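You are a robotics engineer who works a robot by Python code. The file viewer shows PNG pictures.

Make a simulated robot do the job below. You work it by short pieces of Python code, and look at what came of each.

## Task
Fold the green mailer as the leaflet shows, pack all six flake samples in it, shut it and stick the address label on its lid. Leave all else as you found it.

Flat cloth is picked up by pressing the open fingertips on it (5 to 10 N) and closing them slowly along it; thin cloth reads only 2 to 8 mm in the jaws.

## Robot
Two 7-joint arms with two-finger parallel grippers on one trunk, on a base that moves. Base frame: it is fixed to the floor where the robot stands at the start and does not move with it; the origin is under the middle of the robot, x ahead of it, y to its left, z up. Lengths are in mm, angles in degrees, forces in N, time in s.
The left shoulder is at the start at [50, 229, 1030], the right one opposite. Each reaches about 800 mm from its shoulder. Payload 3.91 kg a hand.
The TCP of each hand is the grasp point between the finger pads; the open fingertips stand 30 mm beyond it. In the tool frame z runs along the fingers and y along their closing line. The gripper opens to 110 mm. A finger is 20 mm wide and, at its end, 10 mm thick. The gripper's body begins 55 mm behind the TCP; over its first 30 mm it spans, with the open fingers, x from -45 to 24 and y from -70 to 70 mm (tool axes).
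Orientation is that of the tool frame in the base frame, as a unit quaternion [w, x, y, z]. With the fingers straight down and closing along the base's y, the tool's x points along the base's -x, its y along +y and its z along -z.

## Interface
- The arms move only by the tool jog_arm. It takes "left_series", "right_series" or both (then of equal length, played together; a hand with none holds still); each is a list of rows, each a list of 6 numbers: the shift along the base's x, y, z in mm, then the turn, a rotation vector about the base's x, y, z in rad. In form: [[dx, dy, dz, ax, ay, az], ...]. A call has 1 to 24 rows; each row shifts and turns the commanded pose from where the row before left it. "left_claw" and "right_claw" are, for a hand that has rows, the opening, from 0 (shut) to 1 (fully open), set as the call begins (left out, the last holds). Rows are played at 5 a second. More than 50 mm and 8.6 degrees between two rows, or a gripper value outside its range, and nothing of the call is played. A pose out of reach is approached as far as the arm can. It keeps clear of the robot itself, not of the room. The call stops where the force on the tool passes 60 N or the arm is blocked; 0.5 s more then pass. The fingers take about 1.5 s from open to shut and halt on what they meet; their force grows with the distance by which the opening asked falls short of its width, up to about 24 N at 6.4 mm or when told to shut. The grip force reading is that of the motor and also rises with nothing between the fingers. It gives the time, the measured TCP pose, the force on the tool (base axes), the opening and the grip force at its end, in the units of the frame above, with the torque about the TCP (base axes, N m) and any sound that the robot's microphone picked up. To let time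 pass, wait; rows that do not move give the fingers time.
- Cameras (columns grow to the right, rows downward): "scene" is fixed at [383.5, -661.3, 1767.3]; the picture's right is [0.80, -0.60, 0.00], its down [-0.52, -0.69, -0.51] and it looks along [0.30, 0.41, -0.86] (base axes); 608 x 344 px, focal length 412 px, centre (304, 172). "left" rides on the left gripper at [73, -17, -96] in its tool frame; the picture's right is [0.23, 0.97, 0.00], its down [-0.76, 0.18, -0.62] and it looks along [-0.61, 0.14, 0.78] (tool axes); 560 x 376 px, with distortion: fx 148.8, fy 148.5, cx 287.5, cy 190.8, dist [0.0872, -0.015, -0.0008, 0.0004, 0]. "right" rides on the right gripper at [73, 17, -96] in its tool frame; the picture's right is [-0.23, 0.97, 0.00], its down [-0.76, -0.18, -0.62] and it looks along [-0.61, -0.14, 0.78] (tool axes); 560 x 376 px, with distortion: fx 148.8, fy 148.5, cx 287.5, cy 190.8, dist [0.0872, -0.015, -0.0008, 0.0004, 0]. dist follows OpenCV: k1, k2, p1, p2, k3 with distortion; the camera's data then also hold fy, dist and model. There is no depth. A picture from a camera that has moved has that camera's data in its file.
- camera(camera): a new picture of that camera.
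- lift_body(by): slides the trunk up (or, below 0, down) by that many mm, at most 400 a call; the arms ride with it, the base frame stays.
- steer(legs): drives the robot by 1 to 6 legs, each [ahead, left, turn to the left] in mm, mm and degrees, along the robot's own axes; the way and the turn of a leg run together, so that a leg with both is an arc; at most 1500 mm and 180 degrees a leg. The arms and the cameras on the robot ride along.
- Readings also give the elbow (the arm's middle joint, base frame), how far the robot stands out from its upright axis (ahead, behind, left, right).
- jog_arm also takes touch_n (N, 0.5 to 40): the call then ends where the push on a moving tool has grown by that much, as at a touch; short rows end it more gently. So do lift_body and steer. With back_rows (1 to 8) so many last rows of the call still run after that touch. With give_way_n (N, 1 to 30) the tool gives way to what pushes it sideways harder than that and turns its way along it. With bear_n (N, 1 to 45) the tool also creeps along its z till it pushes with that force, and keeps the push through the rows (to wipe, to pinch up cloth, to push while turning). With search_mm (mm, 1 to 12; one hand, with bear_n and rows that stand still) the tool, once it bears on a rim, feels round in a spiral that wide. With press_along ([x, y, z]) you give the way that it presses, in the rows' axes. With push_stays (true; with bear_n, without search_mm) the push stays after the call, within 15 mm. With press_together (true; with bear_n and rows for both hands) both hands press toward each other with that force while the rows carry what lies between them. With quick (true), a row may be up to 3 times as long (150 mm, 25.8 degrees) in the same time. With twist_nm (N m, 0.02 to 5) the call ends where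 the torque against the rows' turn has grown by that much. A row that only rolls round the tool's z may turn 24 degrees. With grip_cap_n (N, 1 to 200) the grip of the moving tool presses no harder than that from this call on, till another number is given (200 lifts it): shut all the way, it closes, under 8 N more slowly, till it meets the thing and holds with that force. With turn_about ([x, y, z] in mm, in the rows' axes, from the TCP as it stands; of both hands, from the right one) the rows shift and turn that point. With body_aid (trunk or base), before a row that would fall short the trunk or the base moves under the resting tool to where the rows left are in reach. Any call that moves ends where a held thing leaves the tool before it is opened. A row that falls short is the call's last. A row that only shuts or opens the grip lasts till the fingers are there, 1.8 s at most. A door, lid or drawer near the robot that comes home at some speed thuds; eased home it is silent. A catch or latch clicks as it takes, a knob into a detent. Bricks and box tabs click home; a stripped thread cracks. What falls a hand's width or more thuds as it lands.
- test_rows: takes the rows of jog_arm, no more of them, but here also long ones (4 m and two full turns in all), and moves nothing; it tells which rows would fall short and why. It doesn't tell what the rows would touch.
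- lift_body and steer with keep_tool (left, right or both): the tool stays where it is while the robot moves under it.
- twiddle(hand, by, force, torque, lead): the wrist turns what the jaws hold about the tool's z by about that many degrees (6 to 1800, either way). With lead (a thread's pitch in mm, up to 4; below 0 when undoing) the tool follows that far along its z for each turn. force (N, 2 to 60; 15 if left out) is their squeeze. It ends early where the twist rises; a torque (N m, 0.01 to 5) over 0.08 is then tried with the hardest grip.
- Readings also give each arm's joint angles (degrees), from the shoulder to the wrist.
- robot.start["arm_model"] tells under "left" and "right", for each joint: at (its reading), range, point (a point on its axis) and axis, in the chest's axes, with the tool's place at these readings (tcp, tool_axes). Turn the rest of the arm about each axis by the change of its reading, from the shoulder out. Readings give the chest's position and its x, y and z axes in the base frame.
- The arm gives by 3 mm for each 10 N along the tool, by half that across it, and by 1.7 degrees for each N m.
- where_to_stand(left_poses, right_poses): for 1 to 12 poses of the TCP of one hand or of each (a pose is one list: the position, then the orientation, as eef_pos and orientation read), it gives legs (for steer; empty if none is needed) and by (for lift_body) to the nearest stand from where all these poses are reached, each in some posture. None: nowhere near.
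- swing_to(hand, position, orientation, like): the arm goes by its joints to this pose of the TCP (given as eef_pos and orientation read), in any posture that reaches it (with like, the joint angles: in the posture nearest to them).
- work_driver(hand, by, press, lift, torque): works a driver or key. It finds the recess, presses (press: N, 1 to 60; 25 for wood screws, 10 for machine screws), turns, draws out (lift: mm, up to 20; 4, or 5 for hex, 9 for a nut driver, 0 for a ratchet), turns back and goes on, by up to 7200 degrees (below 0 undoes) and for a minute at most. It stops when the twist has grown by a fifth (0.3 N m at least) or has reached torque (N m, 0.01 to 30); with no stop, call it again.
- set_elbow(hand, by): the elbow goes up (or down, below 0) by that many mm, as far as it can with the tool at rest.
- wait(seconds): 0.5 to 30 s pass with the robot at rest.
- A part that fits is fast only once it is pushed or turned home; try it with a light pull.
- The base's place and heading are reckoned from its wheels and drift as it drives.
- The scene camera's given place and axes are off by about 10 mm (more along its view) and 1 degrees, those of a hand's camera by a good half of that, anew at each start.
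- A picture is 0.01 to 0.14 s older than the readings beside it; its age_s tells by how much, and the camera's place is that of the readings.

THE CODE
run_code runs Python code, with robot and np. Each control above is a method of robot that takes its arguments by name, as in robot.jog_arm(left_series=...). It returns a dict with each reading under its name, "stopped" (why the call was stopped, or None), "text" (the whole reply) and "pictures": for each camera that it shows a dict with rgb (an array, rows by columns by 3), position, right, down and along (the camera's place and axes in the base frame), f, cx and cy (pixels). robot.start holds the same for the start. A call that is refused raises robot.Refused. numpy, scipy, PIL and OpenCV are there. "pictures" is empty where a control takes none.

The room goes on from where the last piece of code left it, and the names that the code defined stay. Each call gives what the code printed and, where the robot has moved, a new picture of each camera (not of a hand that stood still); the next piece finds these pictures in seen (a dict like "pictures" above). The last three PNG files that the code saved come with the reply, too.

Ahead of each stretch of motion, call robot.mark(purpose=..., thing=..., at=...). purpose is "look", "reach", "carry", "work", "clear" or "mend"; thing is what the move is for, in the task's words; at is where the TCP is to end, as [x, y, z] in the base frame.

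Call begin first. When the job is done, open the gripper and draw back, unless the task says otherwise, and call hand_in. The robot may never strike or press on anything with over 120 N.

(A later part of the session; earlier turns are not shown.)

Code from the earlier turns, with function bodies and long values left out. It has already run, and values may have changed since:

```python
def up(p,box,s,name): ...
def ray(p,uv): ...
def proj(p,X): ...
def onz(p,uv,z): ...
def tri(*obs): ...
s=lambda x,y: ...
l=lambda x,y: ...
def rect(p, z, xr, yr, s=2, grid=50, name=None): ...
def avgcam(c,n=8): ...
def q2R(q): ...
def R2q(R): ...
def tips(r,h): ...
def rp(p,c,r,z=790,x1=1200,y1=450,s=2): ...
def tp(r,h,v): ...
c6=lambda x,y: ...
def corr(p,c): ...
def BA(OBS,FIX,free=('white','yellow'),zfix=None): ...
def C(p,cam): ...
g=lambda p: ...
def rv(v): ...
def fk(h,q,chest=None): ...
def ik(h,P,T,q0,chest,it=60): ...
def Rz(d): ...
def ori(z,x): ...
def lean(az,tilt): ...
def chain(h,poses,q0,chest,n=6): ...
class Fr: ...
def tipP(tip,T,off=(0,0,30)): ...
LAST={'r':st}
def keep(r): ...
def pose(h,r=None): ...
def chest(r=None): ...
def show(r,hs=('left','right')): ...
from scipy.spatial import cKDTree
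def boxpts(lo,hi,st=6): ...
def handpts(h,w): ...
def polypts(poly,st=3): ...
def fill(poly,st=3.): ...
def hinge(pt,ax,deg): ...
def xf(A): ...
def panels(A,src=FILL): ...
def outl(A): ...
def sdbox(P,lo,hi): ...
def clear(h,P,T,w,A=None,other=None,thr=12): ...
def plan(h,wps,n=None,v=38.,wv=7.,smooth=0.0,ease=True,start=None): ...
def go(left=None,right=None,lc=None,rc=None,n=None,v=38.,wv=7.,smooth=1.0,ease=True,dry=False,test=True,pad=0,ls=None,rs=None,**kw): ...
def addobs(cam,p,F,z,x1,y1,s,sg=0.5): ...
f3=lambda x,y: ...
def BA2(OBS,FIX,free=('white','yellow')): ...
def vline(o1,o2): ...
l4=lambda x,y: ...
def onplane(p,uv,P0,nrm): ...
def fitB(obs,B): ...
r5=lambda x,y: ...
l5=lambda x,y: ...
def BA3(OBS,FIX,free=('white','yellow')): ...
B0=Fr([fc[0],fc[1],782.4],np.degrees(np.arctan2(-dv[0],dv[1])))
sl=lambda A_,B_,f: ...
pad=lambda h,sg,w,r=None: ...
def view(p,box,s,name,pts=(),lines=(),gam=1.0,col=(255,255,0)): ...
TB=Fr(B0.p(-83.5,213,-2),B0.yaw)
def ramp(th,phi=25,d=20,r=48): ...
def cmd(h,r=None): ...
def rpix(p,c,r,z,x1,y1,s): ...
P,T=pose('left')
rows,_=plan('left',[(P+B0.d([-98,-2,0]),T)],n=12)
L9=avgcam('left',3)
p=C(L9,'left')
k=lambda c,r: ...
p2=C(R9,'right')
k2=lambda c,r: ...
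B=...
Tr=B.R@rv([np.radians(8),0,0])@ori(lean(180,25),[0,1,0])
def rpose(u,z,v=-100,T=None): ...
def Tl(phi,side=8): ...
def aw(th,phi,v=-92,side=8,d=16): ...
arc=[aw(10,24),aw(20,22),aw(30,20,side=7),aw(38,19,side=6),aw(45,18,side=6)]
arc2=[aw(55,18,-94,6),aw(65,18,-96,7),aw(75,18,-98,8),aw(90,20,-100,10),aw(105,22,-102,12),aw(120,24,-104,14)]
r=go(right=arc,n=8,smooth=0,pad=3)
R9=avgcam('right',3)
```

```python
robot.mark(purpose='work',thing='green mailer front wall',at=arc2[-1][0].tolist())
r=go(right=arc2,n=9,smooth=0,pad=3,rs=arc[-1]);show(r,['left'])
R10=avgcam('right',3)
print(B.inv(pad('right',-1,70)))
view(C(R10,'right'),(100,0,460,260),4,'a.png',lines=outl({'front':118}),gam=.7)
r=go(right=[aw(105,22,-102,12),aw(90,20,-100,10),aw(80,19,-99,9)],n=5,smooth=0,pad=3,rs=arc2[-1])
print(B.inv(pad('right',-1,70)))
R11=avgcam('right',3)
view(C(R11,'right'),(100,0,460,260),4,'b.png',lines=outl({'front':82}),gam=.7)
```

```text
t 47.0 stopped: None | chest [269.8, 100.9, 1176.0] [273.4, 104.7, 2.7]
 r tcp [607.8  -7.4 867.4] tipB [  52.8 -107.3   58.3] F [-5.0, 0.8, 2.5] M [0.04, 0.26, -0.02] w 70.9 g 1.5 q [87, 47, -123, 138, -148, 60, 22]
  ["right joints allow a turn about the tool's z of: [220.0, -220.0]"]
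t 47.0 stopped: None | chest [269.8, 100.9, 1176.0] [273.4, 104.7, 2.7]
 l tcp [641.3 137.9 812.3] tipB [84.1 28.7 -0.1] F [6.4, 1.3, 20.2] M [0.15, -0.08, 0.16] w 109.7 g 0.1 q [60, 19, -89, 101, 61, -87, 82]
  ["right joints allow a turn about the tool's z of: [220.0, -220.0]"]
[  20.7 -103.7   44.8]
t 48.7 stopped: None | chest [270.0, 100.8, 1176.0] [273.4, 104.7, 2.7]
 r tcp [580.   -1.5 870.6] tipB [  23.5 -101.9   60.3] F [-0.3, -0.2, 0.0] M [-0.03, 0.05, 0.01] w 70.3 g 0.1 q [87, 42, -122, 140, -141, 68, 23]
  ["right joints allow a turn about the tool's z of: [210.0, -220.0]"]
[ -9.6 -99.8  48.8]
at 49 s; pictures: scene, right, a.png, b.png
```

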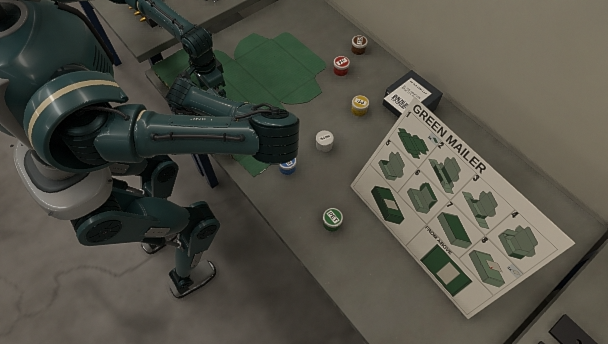

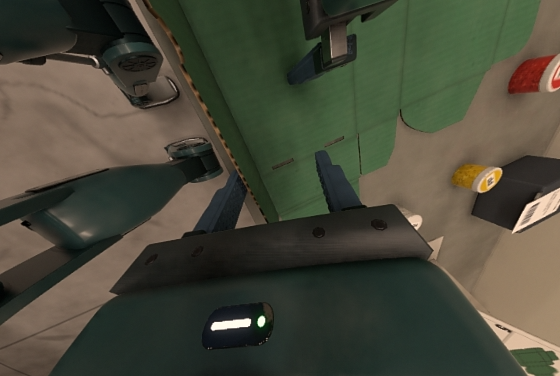

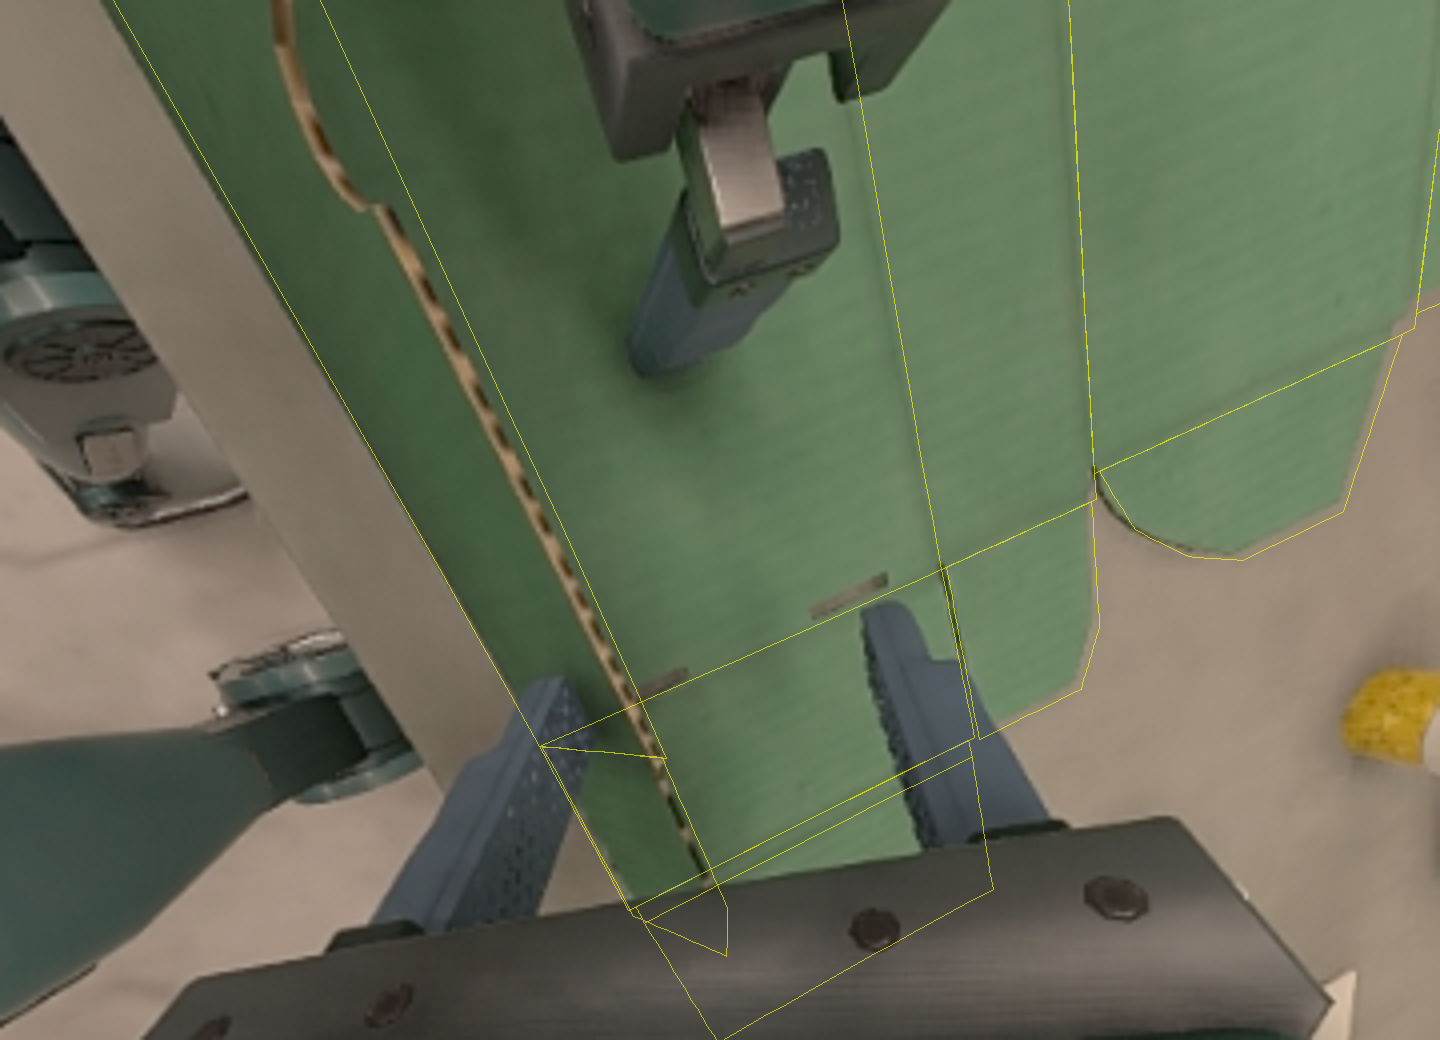

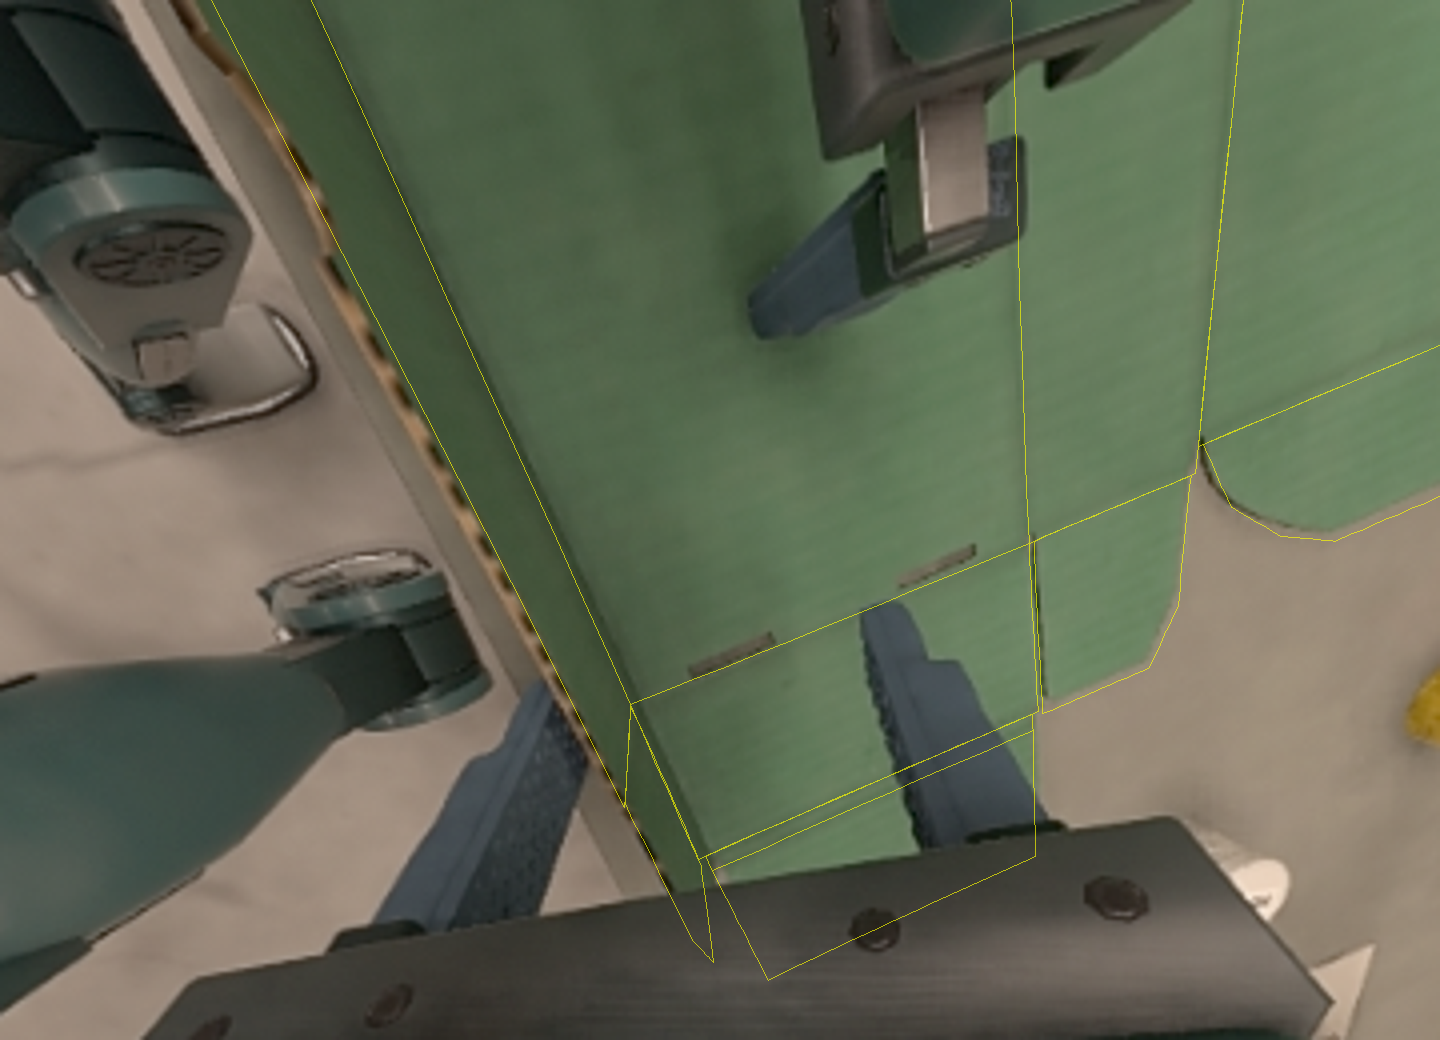

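```python
a3=[aw(95,20,-100,10),aw(110,22,-102,12),aw(122,24,-104,14),aw(130,24,-104,15)]
print([clear('right',*a,70,None,(*pose('left'),110),thr=0) for a in a3])
robot.mark(purpose='work',thing='green mailer front wall',at=a3[-1][0].tolist())
r=go(right=a3,n=6,smooth=0,pad=2,rs=aw(80,19,-99,9));print(B.inv(pad('right',-1,70)))
a4=[aw(110,22,-102,12),aw(90,20,-100,10),aw(76,18,-99,9)]
r=go(right=a4,n=5,smooth=0,rs=a3[-1]);print(B.inv(pad('right',-1,70)))
R11=avgcam('right',3);S11=avgcam('scene',3)
view(C(R11,'right'),(100,0,460,260),4,'b.png',lines=outl({'front':90}),gam=.7)
```

```text
[{'cam:HAND': 19}, {'cam:HAND': 19}, {'cam:HAND': 23}, {'cam:HAND': 24}]
t 50.4 stopped: None | chest [269.2, 101.1, 1178.3] [273.4, 104.7, 2.7]
 r tcp [615.   -7.9 861.5] tipB [  60.1 -107.7   52.6] F [-3.9, 1.1, 4.5] M [0.02, 0.27, -0.02] w 70.4 g 1.1 q [86, 48, -123, 136, -149, 58, 21]
  ["right joints allow a turn about the tool's z of: [220.0, -220.0]"]
[  28.  -103.8   39.1]
t 51.8 stopped: None | chest [269.7, 101.1, 1178.7] [273.4, 104.7, 2.7]
 r tcp [576.1  -1.3 865.5] tipB [  18.9 -101.4   54.9] F [0.1, 0.1, -0.9] M [-0.02, 0.01, 0.01] w 70.0 g 0.1 q [87, 41, -122, 139, -140, 67, 22]
  ["right joints allow a turn about the tool's z of: [210.0, -220.0]"]
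[-14.3 -99.5  44.2]
at 52 s; pictures: scene, right, b.png
```

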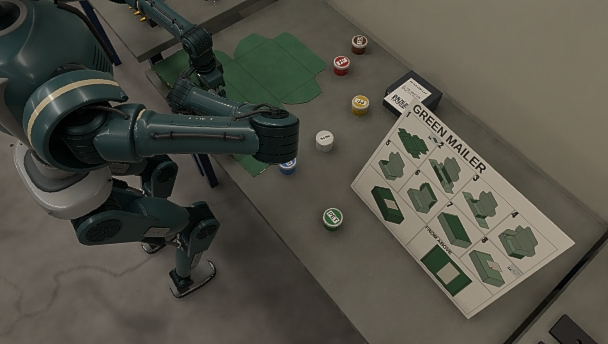

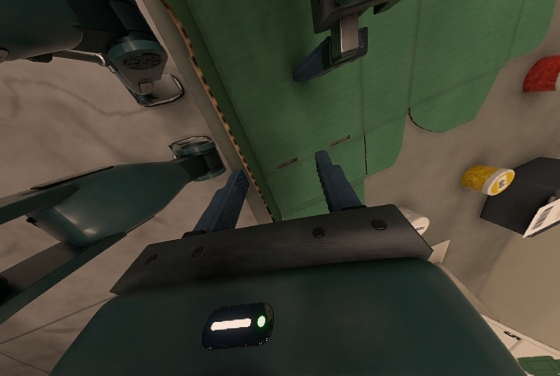

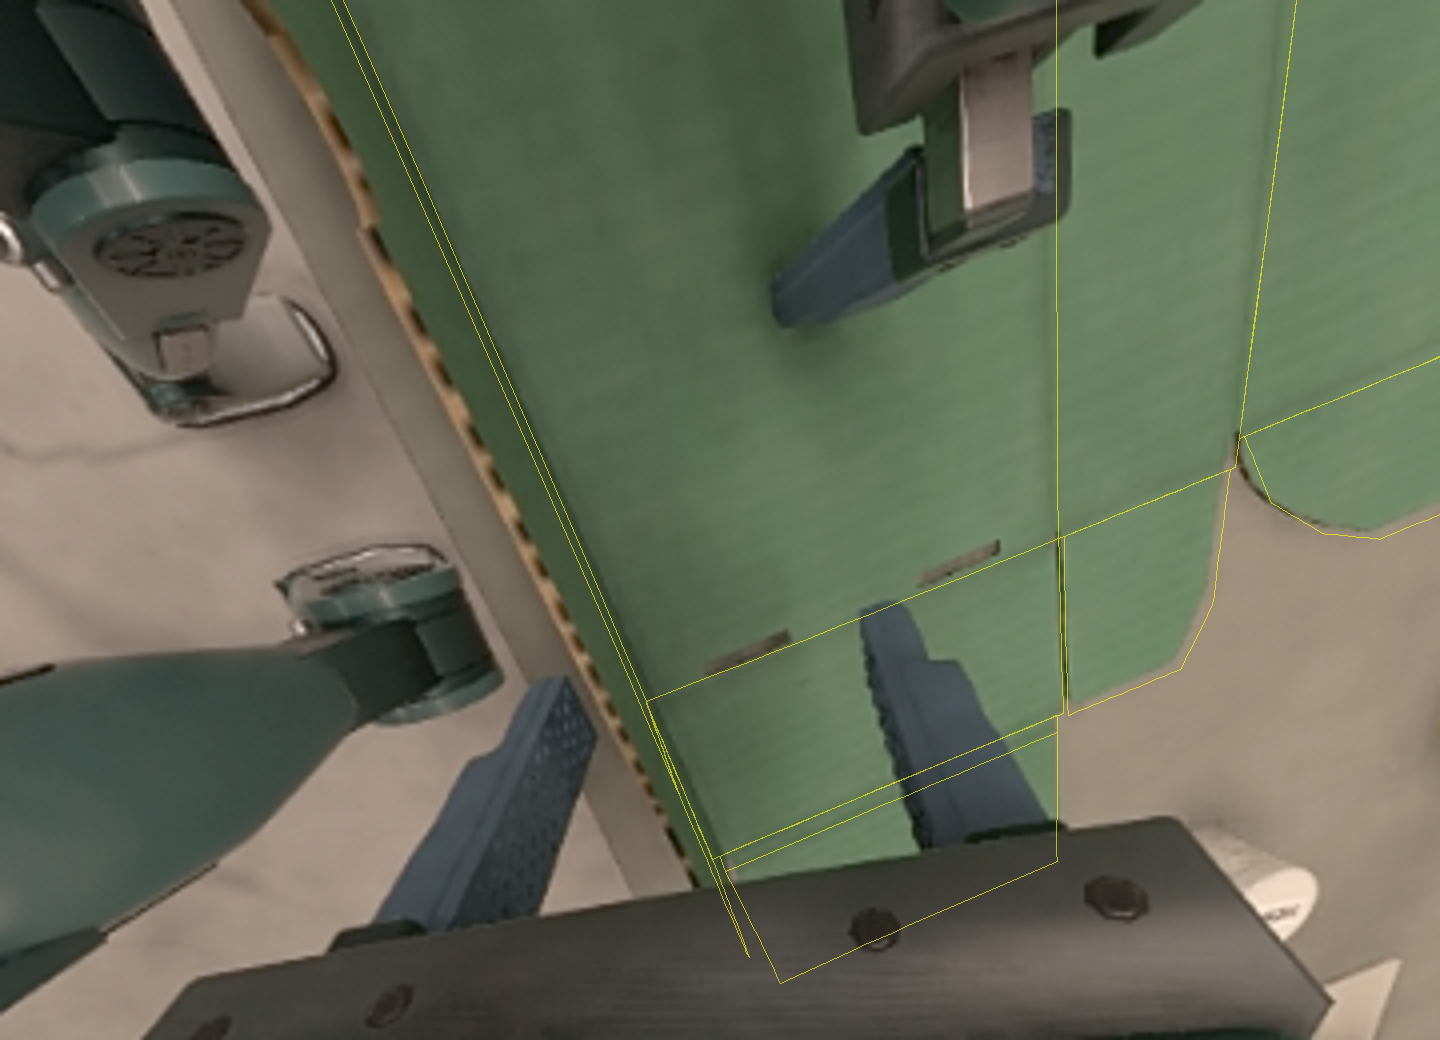

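```python
def cpx(box,s): return lambda x,y:np.array([box[0]+x/s-.5,box[1]+y/s-.5])
def edge_angle(p,uvs,key,panel,a,b,A=None,rng=(0,180)):
    A=dict(A or {});out=[]
    for uv in uvs:
        o,d=ray(p,uv);best=[]
        ths=np.arange(rng[0],rng[1],.25)
        for th in ths:
            A[key]=th;M=xf(A)[panel];P1,P2=[B.p((M@np.r_[q,0,1][[0,1,2,3]])[:3] if len(q)==2 else (M@np.r_[q,1])[:3]) for q in(a,b)]
            n=np.cross(d,P2-P1);best.append(abs((P1-o)@n)/np.linalg.norm(n))
        out.append((ths[int(np.argmin(best))].item(),round(float(min(best)),1)))
    return out
k=cpx((100,0),4)
print(edge_angle(C(R10,'right'),[k(430,300),k(600,640)],'front','front',(-68,-119,-.8),(-68,119,-.8),rng=(60,150)))
print(edge_angle(C(R11,'right'),[k(402,300),k(560,610),k(688,880)],'front','front',(-68,-119,-.8),(-68,119,-.8),rng=(60,150)))
view(C(S11,'scene'),(130,0,400,190),5,'a.png',lines=outl({'front':83}),gam=.7)
```

```text
[(114.75, 0.1), (116.25, 0.1)]
[(83.75, 0.1), (84.75, 0.1), (85.5, 0.1)]
at 52 s; pictures: a.png
```

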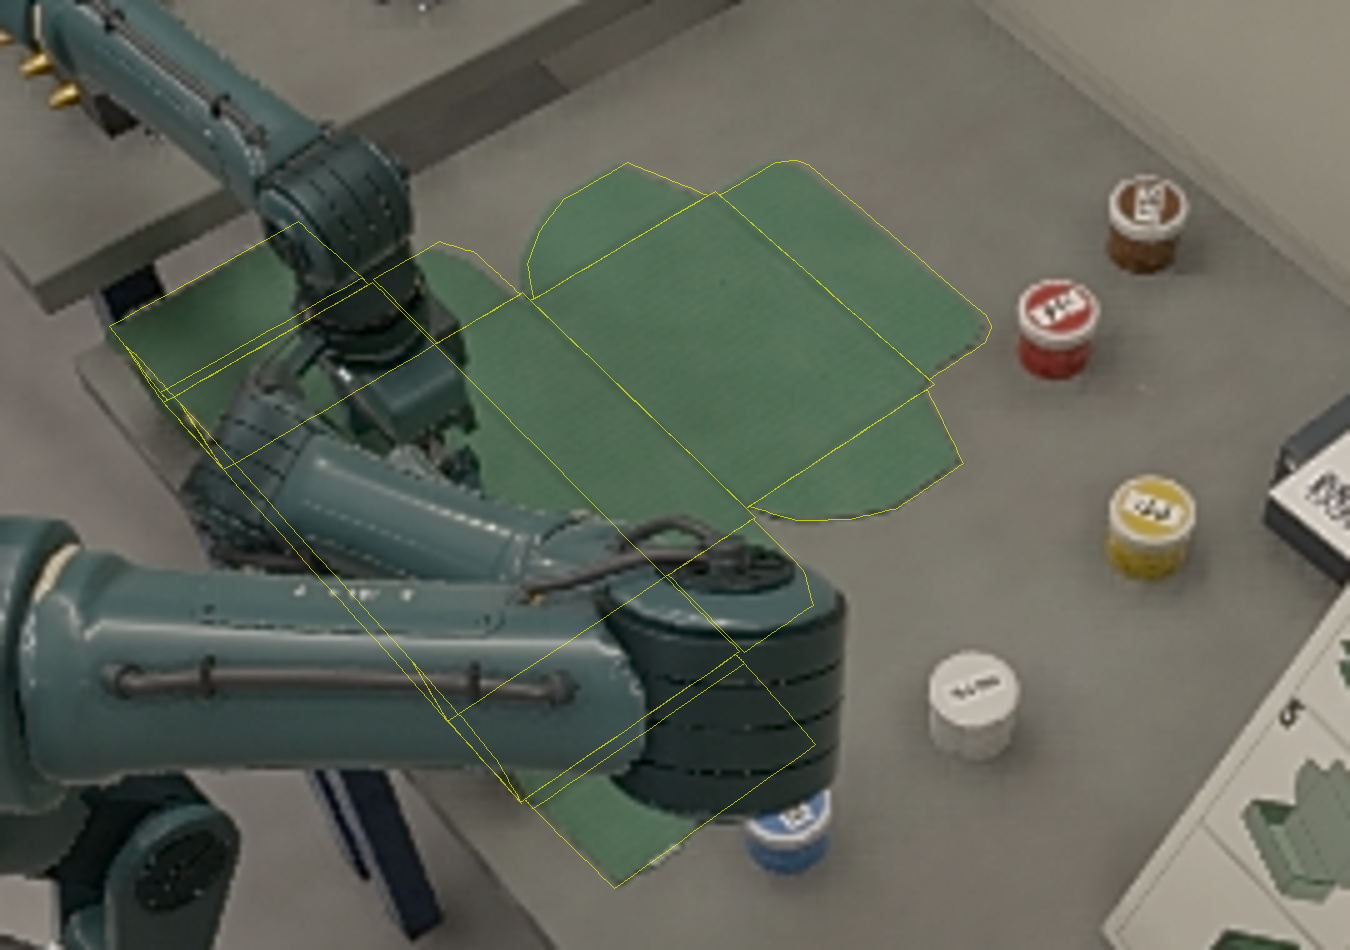

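```python
def trees(A,skip=()): return cKDTree(np.vstack([v for k,v in panels(A).items() if k not in skip]))
flat=('base','sideL','sideR','spL','spR','inL','inR')
tr=cKDTree(np.vstack([v for A in({'front':85,'back':132,'lid':5},{'front':85,'back':120}) for k,v in panels(A).items() if k not in flat]))
HP=np.vstack(list(handpts('left',0).values()))[::2];HPn=np.vstack([v for k,v in handpts('left',0).items() if k!='fing'])[::2]
res=[]
for az in(90,105,120,135,150,165):
  for tl in(35,42,50,57):
    for xr in(150,180,210,240):
      T=B.R@ori(lean(az,tl),[np.cos(np.radians(xr)),np.sin(np.radians(xr)),0])
      for u in(45,60,75):
        for v in(60,80):
            P=tipP(B.p(u,v,8),T);X=P+HP@T.T;q=TB.inv(P+HPn@T.T)
            d=tr.query(X)[0].min();e=min(sdbox(q,[0,-1200,-26],[650,0,0]).min(),sdbox(q,[0,10,32],[650,1000,58]).min())
            res.append((min(d,e),d,e,az,tl,xr,u,v))
res.sort(reverse=True)
for x in res[:14]: print(np.array(x))
for x in [x for x in res if x[6]>=60][:8]: print(np.array(x))
```

```text
[  1.3   1.3  35.3 165.   50.  150.   75.   80. ]
[  1.2   1.2  13.4 150.   57.  240.   75.   80. ]
[  1.2   1.2  21.2 165.   57.  150.   75.   60. ]
[  1.2   1.2  26.7 150.   50.  180.   60.   60. ]
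[  1.2   1.2  21.1 165.   57.  180.   75.   60. ]
[  1.1   1.1  10.7 105.   57.  180.   45.   80. ]
[  1.1   1.1  24.9 150.   57.  150.   75.   80. ]
[  1.1   1.1  35.3 135.   50.  150.   60.   60. ]
[  1.1   1.1  11.3 165.   57.  240.   75.   60. ]
[  1.1   1.1  34.2 150.   50.  150.   75.   80. ]
[  1.1   1.1  45.3 165.   50.  150.   45.   60. ]
[  1.1   1.1   9.4 105.   57.  150.   60.   80. ]
[  1.1   1.1  35.3 165.   50.  150.   75.   60. ]
[  1.1   1.1  26.8 150.   50.  240.   45.   80. ]
[  1.3   1.3  35.3 165.   50.  150.   75.   80. ]
[  1.2   1.2  13.4 150.   57.  240.   75.   80. ]
[  1.2   1.2  21.2 165.   57.  150.   75.   60. ]
[  1.2   1.2  26.7 150.   50.  180.   60.   60. ]
[  1.2   1.2  21.1 165.   57.  180.   75.   60. ]
[  1.1   1.1  24.9 150.   57.  150.   75.   80. ]
[  1.1   1.1  35.3 135.   50.  150.   60.   60. ]
[  1.1   1.1  11.3 165.   57.  240.   75.   60. ]
at 52 s; pictures: none, as the robot has not moved
```

```python
A={'front':85}
Th=B.R@ori(lean(180,28),[-1,0,0]);Ph=tipP(B.p(74,20,3),Th,(10,0,30))
print(clear('left',Ph,Th,110,A))
Tv=B.R@ori(lean(90,1),[0,1,0]);Pv=tipP(B.p(312,-178,5),Tv,(10,0,30))
P,T=pose('right');Pl,Tl_=pose('left')
RW=[(P+[5,-5,45],T),(B.p(120,-150,125),sl(T,Tv,.7)),(Pv+[-10,0,25],Tv),(Pv,Tv)]
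LW=[(Pl+[0,0,6],Tl_),(tipP(B.p(74,20,8),Th,(10,0,30)),Th),(Ph,Th)]
pl=go(left=LW,right=RW,dry=True,smooth=0.15,ls=cmd('left'))
for i in range(len(pl['right'])): print(i,clear('right',*pl['right'][i],70 if i<4 else 20,A,(*pl['left'][i],110)),clear('left',*pl['left'][i],110,A))
```

```text
{'fing:table': 5, 'fing:base': 3}
12 rows; every row is in reach {'left': (np.float64(7.0), np.float64(2.8)), 'right': (np.float64(35.0), np.float64(4.4))}
0 {'fing:front': 10, 'cam:HAND': 24} {'fing:table': -5, 'fing:base': 1}
1 {'fing:front': 7, 'fing:feR': 11, 'cam:HAND': 23} {'fing:table': 2, 'fing:base': 0}
2 {'cam:HAND': 15} {'fing:table': 8, 'fing:base': 6}
3 {'cam:HAND': 4} {'fing:table': 8, 'fing:base': 6}
4 {'cam:HAND': 11} {'fing:table': 8, 'fing:base': 6}
5 {} {'fing:table': 8, 'fing:base': 6}
6 {} {'fing:table': 8, 'fing:base': 6}
7 {} {'fing:table': 8, 'fing:base': 6}
8 {} {'fing:table': 8, 'fing:base': 7}
9 {} {'fing:table': 9, 'fing:base': 7}
10 {} {'fing:table': 9, 'fing:base': 7}
11 {} {'fing:table': 9, 'fing:base': 7}
12 {'fing:table': 7, 'fing:dustR': 10} {'fing:table': 5, 'fing:base': 3}
at 52 s; pictures: scene
```

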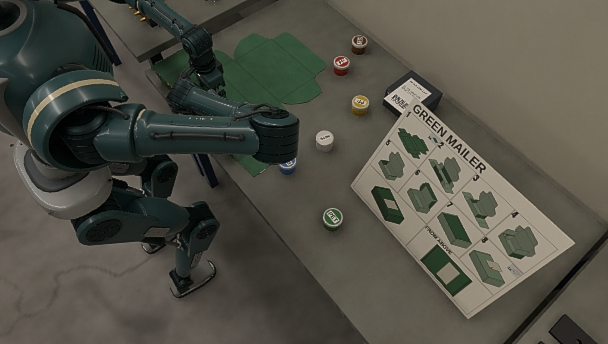

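```python
RW=[(P+[3,-40,48],T),(B.p(120,-190,125),sl(T,Tv,.7)),(Pv+[-8,0,35],Tv)]
pl=go(left=LW,right=RW,dry=True,smooth=0.15,ls=cmd('left'))
cl=[clear('right',*pl['right'][i],70,A,(*pl['left'][i],110)) for i in range(len(pl['right']))];print(cl)
assert min(v for c in cl for k_,v in c.items() if 'HAND' in k_)>15
robot.mark(purpose='reach',thing='green mailer back wall',at=Pv.tolist())
r=go(left=LW,right=RW,smooth=0.15,ls=cmd('left'))
R12=avgcam('right',3)
r=go(left=[(Ph+[0,0,-3.5],Th)],right=[(Pv,Tv)],rc=0,n=5)
r=keep(robot.jog_arm(left_series=[[0,0,-1.2,0,0,0]]*4+[[0]*6]*2,bear_n=22,press_along=[0,0,-1],push_stays=True));show(r)
R13=avgcam('right',3)
rect(C(R12,'right'),782.4,(740,980),(-120,120),5,grid=20,name='a.png')
view(C(R13,'right'),(150,40,430,260),5,'b.png',lines=outl(A),gam=.7)
```

```text
11 rows; right hand would fall short: row 2 (row 2: joint 4 at its end (1 is at the shoulder); short by 18.0 mm and 0.0 degrees; another posture of the arm reaches the last pose; with body_aid the robot looks for a place from which the rows are in reach) {'left': (np.float64(8.0), np.float64(3.1)), 'right': (np.float64(37.0), np.float64(4.5))}
[{'fing:front': 10, 'cam:HAND': 24}, {'fing:front': 9, 'fing:feR': 9}, {}, {}, {}, {}, {}, {}, {}, {}, {}, {}]
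Traceback (most recent call last):
  File "code44", line 7, in <module>
    r=go(left=LW,right=RW,smooth=0.15,ls=cmd('left'))
  File "code13", line 105, in go
    if 'fall short:' in t: raise RuntimeError(t)
                           ^^^^^^^^^^^^^^^^^^^^^
RuntimeError: right hand would fall short: row 2 (row 2: joint 4 at its end (1 is at the shoulder); short by 18.0 mm and 0.0 degrees; another posture of the arm reaches the last pose; with body_aid the robot looks for a place from which the rows are in reach)
at 52 s; pictures: scene
```

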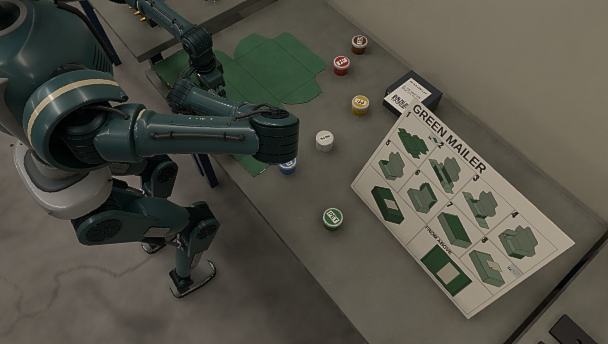

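```python
RW=[rpose(-13,80,-128,Tl(4,10)),(B.p(130,-180,125),sl(Tl(4,10),Tv,.6)),(Pv+[-8,0,35],Tv)]
pl=go(left=LW,right=RW,dry=True,smooth=0.15,ls=cmd('left'))
cl=[clear('right',*pl['right'][i],70,A,(*pl['left'][i],110)) for i in range(len(pl['right']))];print(cl)
assert min(v for c in cl for k_,v in c.items() if 'HAND' in k_)>12 and min(v for c in cl for k_,v in c.items())>4
robot.mark(purpose='reach',thing='green mailer back wall',at=Pv.tolist())
r=go(left=LW,right=RW,smooth=0.15,ls=cmd('left'))
R12=avgcam('right',3)
r=go(left=[(Ph+[0,0,-3.5],Th)],right=[(Pv,Tv)],rc=0,n=5)
r=keep(robot.jog_arm(left_series=[[0,0,-1.2,0,0,0]]*4+[[0]*6]*2,bear_n=22,press_along=[0,0,-1],push_stays=True));show(r)
R13=avgcam('right',3)
rect(C(R12,'right'),782.4,(740,980),(-120,120),5,grid=20,name='a.png')
view(C(R13,'right'),(150,40,430,260),5,'b.png',lines=outl(A),gam=.7)
```

```text
11 rows; every row is in reach {'left': (np.float64(8.0), np.float64(3.1)), 'right': (np.float64(38.0), np.float64(7.0))}
[{'fing:front': 10, 'cam:HAND': 24}, {'fing:front': 9, 'fing:feR': 10, 'cam:HAND': 23}, {'fing:front': 8, 'fing:feR': 9, 'cam:HAND': 19}, {'cam:HAND': 22}, {}, {}, {}, {}, {}, {}, {}, {}]
t 54.9 stopped: None | chest [270.8, 100.4, 1176.3] [273.4, 104.7, 2.7]
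 l tcp [624.  130.9 814.8] tipB [79.9 22.8  5.7] F [0.2, -1.1, 2.1] M [-0.01, -0.01, 0.02] w 109.8 g 0.1 q [59, 18, -100, 115, 28, -91, 102]
 r tcp [877.4 -63.7 855.5] tipB [ 306.1 -188.5   43.1] F [-0.4, 0.4, -0.2] M [0.0, -0.03, 0.0] w 70.0 g 0.1 q [87, 20, -114, 53, -78, 69, -60]
  ["left joints allow a turn about the tool's z of: [320.0, -120.0]", "right joints allow a turn about the tool's z of: [240.0, -110.0]"]
t 56.5 stopped: None | chest [270.4, 100.6, 1176.3] [273.4, 104.7, 2.7]
 l tcp [625.4 126.  814.4] tipB [81.3 17.9  5.5] F [-2.7, 0.8, 5.8] M [-0.04, 0.06, -0.07] w 109.5 g 0.1 q [59, 18, -100, 114, 27, -92, 102]
 r tcp [881.8 -60.4 816.1] tipB [ 310.8 -185.5    3.7] F [0.3, 0.1, 0.4] M [-0.01, -0.03, 0.0] w 0.1 g 11.6 q [82, 16, -114, 45, -78, 66, -63]
  ["left joints allow a turn about the tool's z of: [320.0, -120.0]", "right joints allow a turn about the tool's z of: [240.0, -110.0]"]
t 57.8 stopped: None | chest [270.6, 101.5, 1175.3] [273.4, 104.7, 2.7]
 l tcp [625.5 125.6 814. ] tipB [81.7 17.5  5.3] F [-2.5, 3.8, 20.8] M [0.09, -0.01, 0.02] w 109.5 g 0.0 q [58, 17, -100, 114, 26, -92, 102]
 r tcp [880.6 -60.9 817.1] tipB [ 309.6 -185.9    4.7] F [-0.9, 0.4, -0.5] M [0.0, 0.02, 0.02] w 0.1 g 11.8 q [82, 16, -114, 45, -78, 66, -63]
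  ["left joints allow a turn about the tool's z of: [320.0, -120.0]"]
at 58 s; pictures: scene, right, left, a.png, b.png
```

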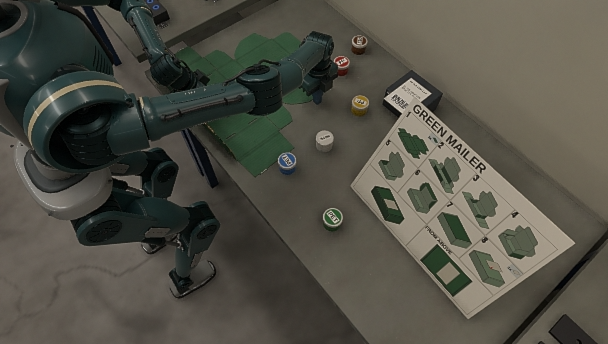

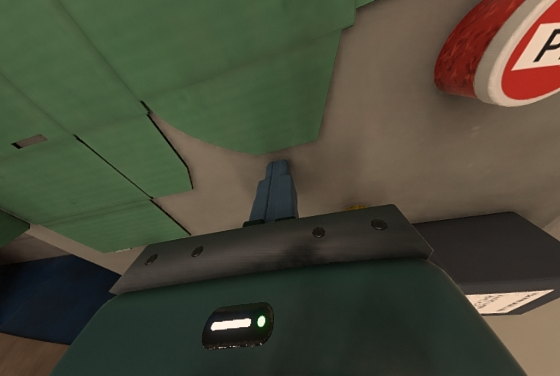

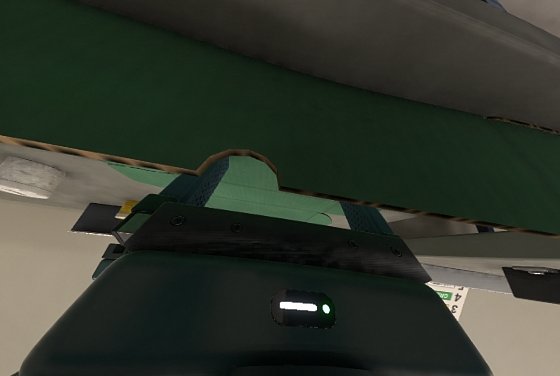

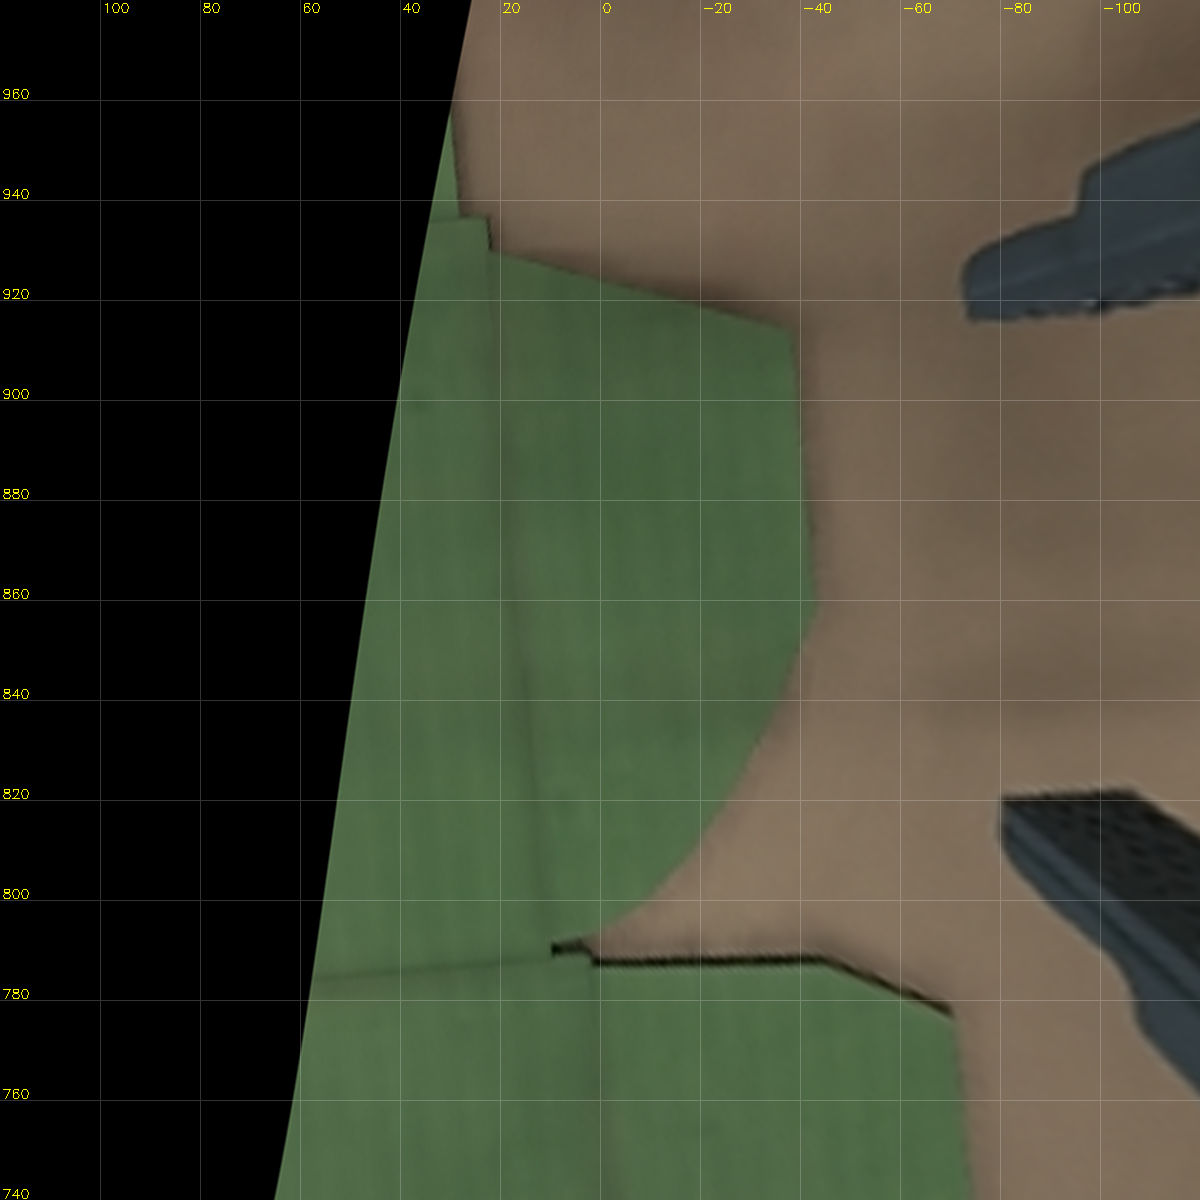

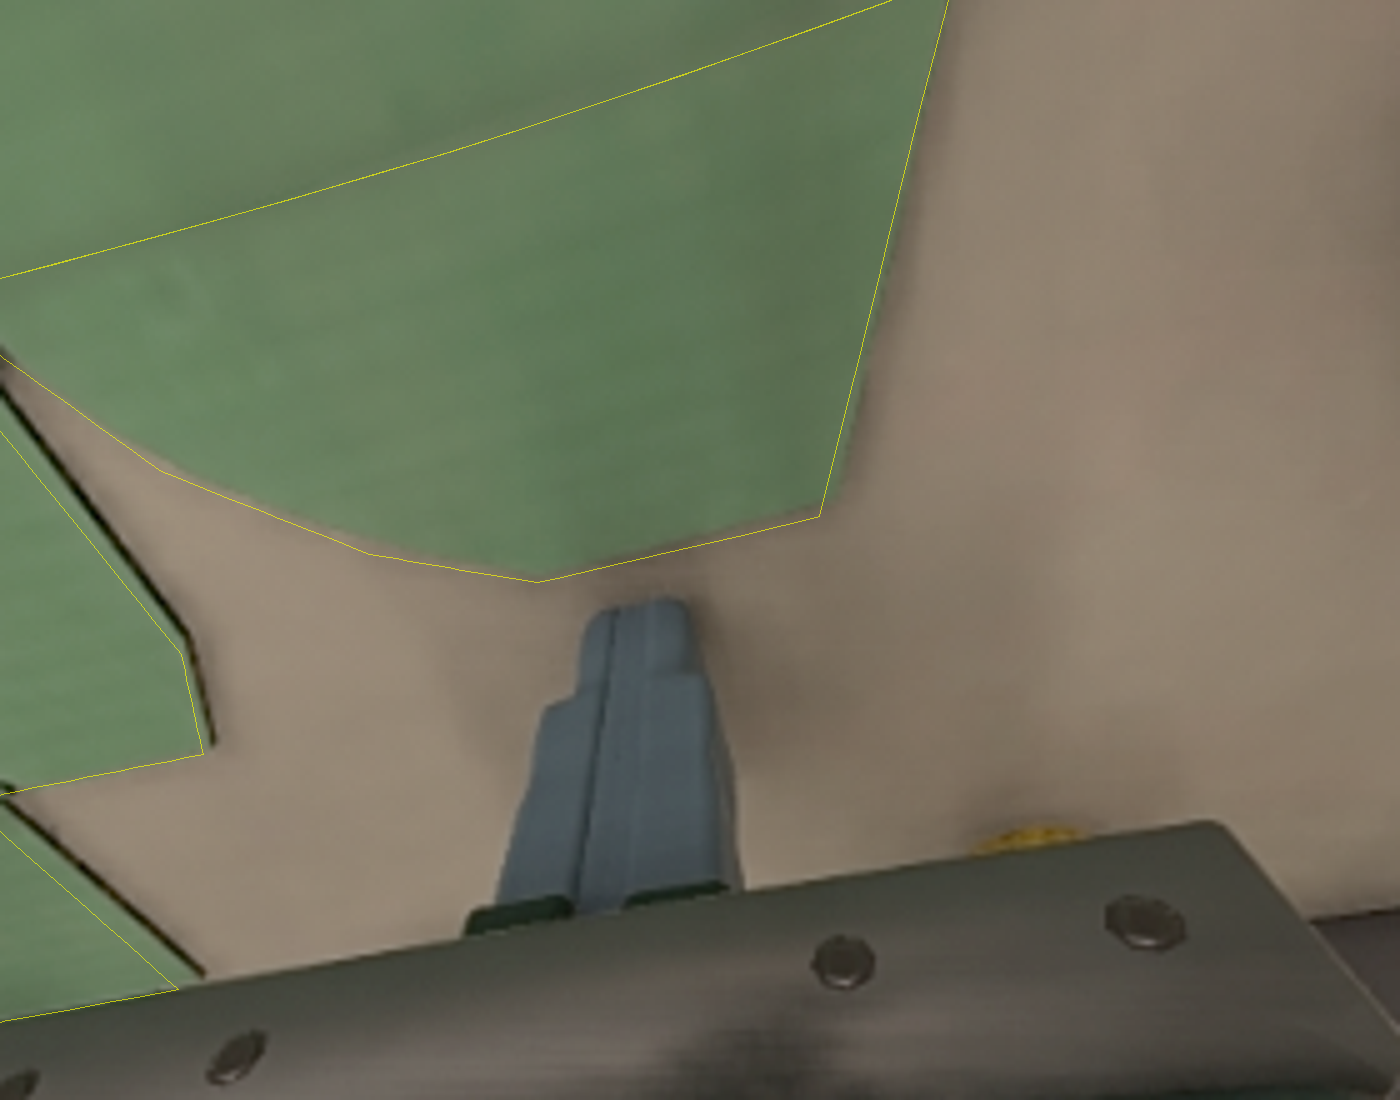

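```python
lead=lambda r=None:B.inv(tp(r or LAST['r'],'right',[10,0,30]))
robot.mark(purpose='reach',thing='green mailer back wall',at=tipP(B.p(312,-168,-1.5),Tv,(10,0,30)).tolist())
r=keep(robot.jog_arm(right_series=[list(B.d([.5,.6,-1.3]))+[0,0,0]]*3+[[0,0,-.8,0,0,0]]*7,touch_n=2.5));show(r,['right']);print(lead(),B.R.T@pose('right')[1])
r=keep(robot.jog_arm(right_series=[list(B.d([0,1.0,0]))+[0,0,0]]*11,touch_n=3));show(r);print(lead())
R13=avgcam('right',3)
view(C(R13,'right'),(220,110,340,200),10,'b.png',lines=outl(A),gam=.7)
```

```text
t 60.4 stopped: stopped in row 10 (right hand): the force on the tool changed by as much as was asked; the commanded pose now lies on the row's line, as far along as the tool got | chest [270.6, 101.4, 1175.3] [273.4, 104.7, 2.7]
 r tcp [881.7 -60.2 811.9] tipB [ 310.7 -185.3   -0.5] F [0.0, -0.8, 0.5] M [-0.03, 0.03, 0.04] w 0.1 g 11.9 q [81, 15, -114, 43, -78, 66, -64]
  ["right joints allow a turn about the tool's z of: [240.0, -100.0]", "stopped in row 10 (right hand): the force on the tool changed by as much as was asked; the commanded pose now lies on the row's line, as far along as the tool got"]
[ 310.7 -175.3   -0.7] [[-0.  1.  0.]
 [ 1.  0. -0.]
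 [-0.  0. -1.]]
t 63.0 stopped: stopped in row 11 (right hand): the force on the tool changed by as much as was asked; the commanded pose now lies on the row's line, as far along as the tool got | chest [270.7, 101.4, 1175.4] [273.4, 104.7, 2.7]
 l tcp [625.6 125.6 814.1] tipB [81.7 17.5  5.3] F [-3.1, 3.3, 21.2] M [0.09, -0.01, 0.01] w 109.5 g 0.1 q [58, 17, -100, 114, 27, -92, 102]
 r tcp [881.6 -52.4 810.6] tipB [ 311.1 -177.5   -1.8] F [-0.2, 0.0, -0.2] M [0.03, 0.03, 0.04] w 0.1 g 11.8 q [80, 14, -113, 43, -78, 66, -63]
  ["right joints allow a turn about the tool's z of: [240.0, -110.0]", "stopped in row 11 (right hand): the force on the tool changed by as much as was asked; the commanded pose now lies on the row's line, as far along as the tool got"]
[ 311.1 -167.5   -2. ]
at 63 s; pictures: scene, right, b.png
```

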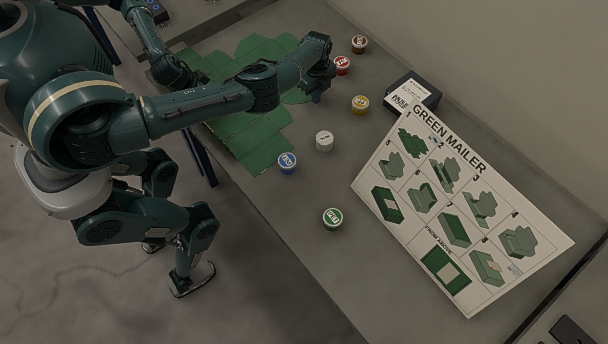

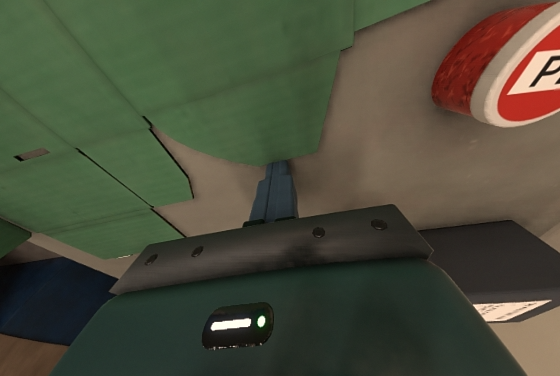

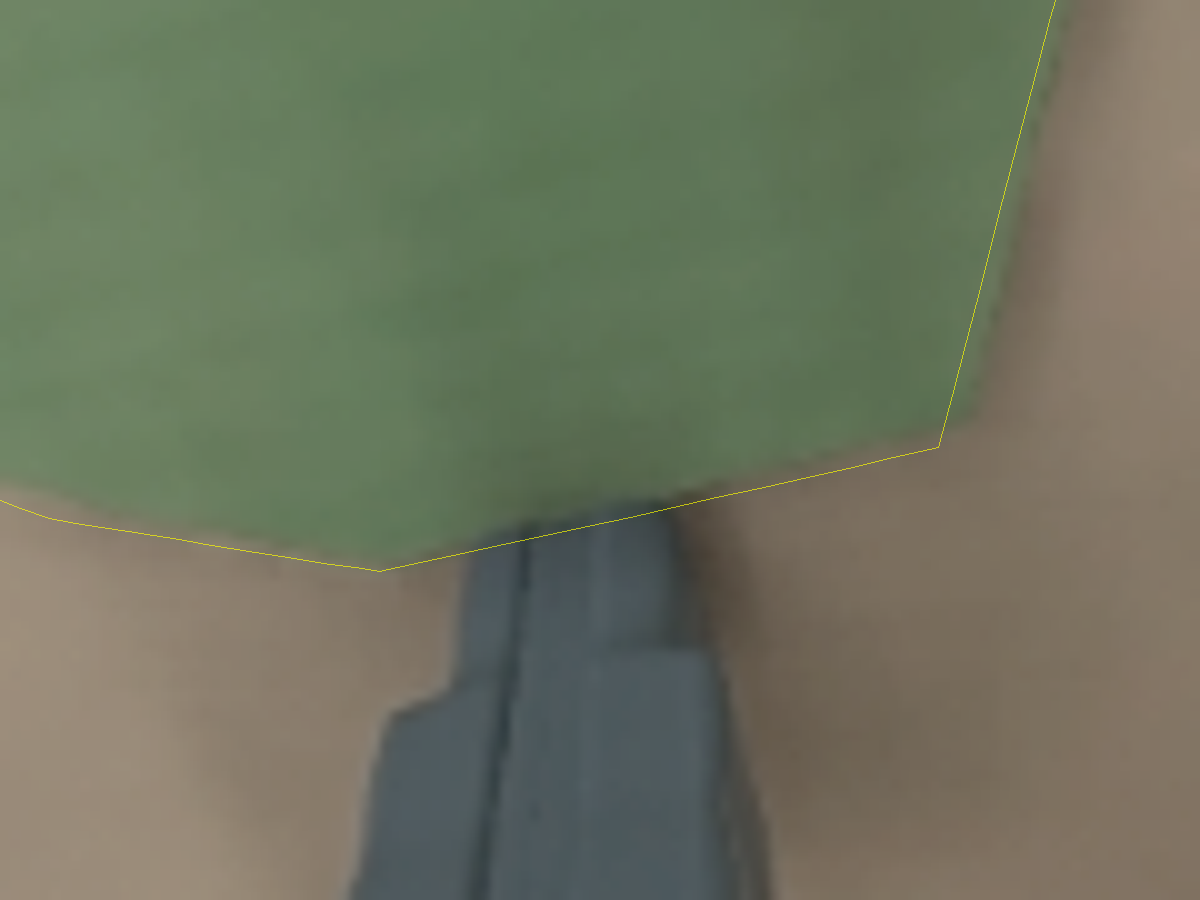

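```python
hs=np.array([0,2,5,9,14,19,25.]);vs=hs**2/120+.12*hs
rows=[[0,.8,-.2],[0,.8,0]]+[[0,a,b] for a,b in zip(np.diff(vs),np.diff(hs))]+[[0,0,0]]*2
robot.mark(purpose='work',thing='green mailer back wall',at=(pose('right')[0]+B.d([0,10,25])).tolist())
r=keep(robot.jog_arm(right_series=[list(B.d(x))+[0,0,0] for x in rows]));show(r);print(lead())
R13=avgcam('right',3)
view(C(R13,'right'),(100,0,460,260),4,'b.png',lines=outl(A),gam=.7)
```

```text
t 65.9 stopped: None | chest [270.6, 101.6, 1175.4] [273.4, 104.7, 2.7]
 l tcp [625.6 125.6 814. ] tipB [81.8 17.5  5.3] F [-3.2, 3.9, 23.0] M [0.11, -0.06, 0.06] w 109.5 g 0.0 q [58, 17, -100, 114, 26, -92, 102]
 r tcp [881.2 -42.2 834.9] tipB [ 311.5 -167.5   22.5] F [0.4, -0.3, 0.3] M [0.0, 0.0, -0.03] w 0.1 g 12.0 q [83, 15, -113, 46, -78, 68, -60]
  ["right joints allow a turn about the tool's z of: [240.0, -110.0]"]
[ 311.5 -157.5   22.3]
at 66 s; pictures: scene, right, b.png
```

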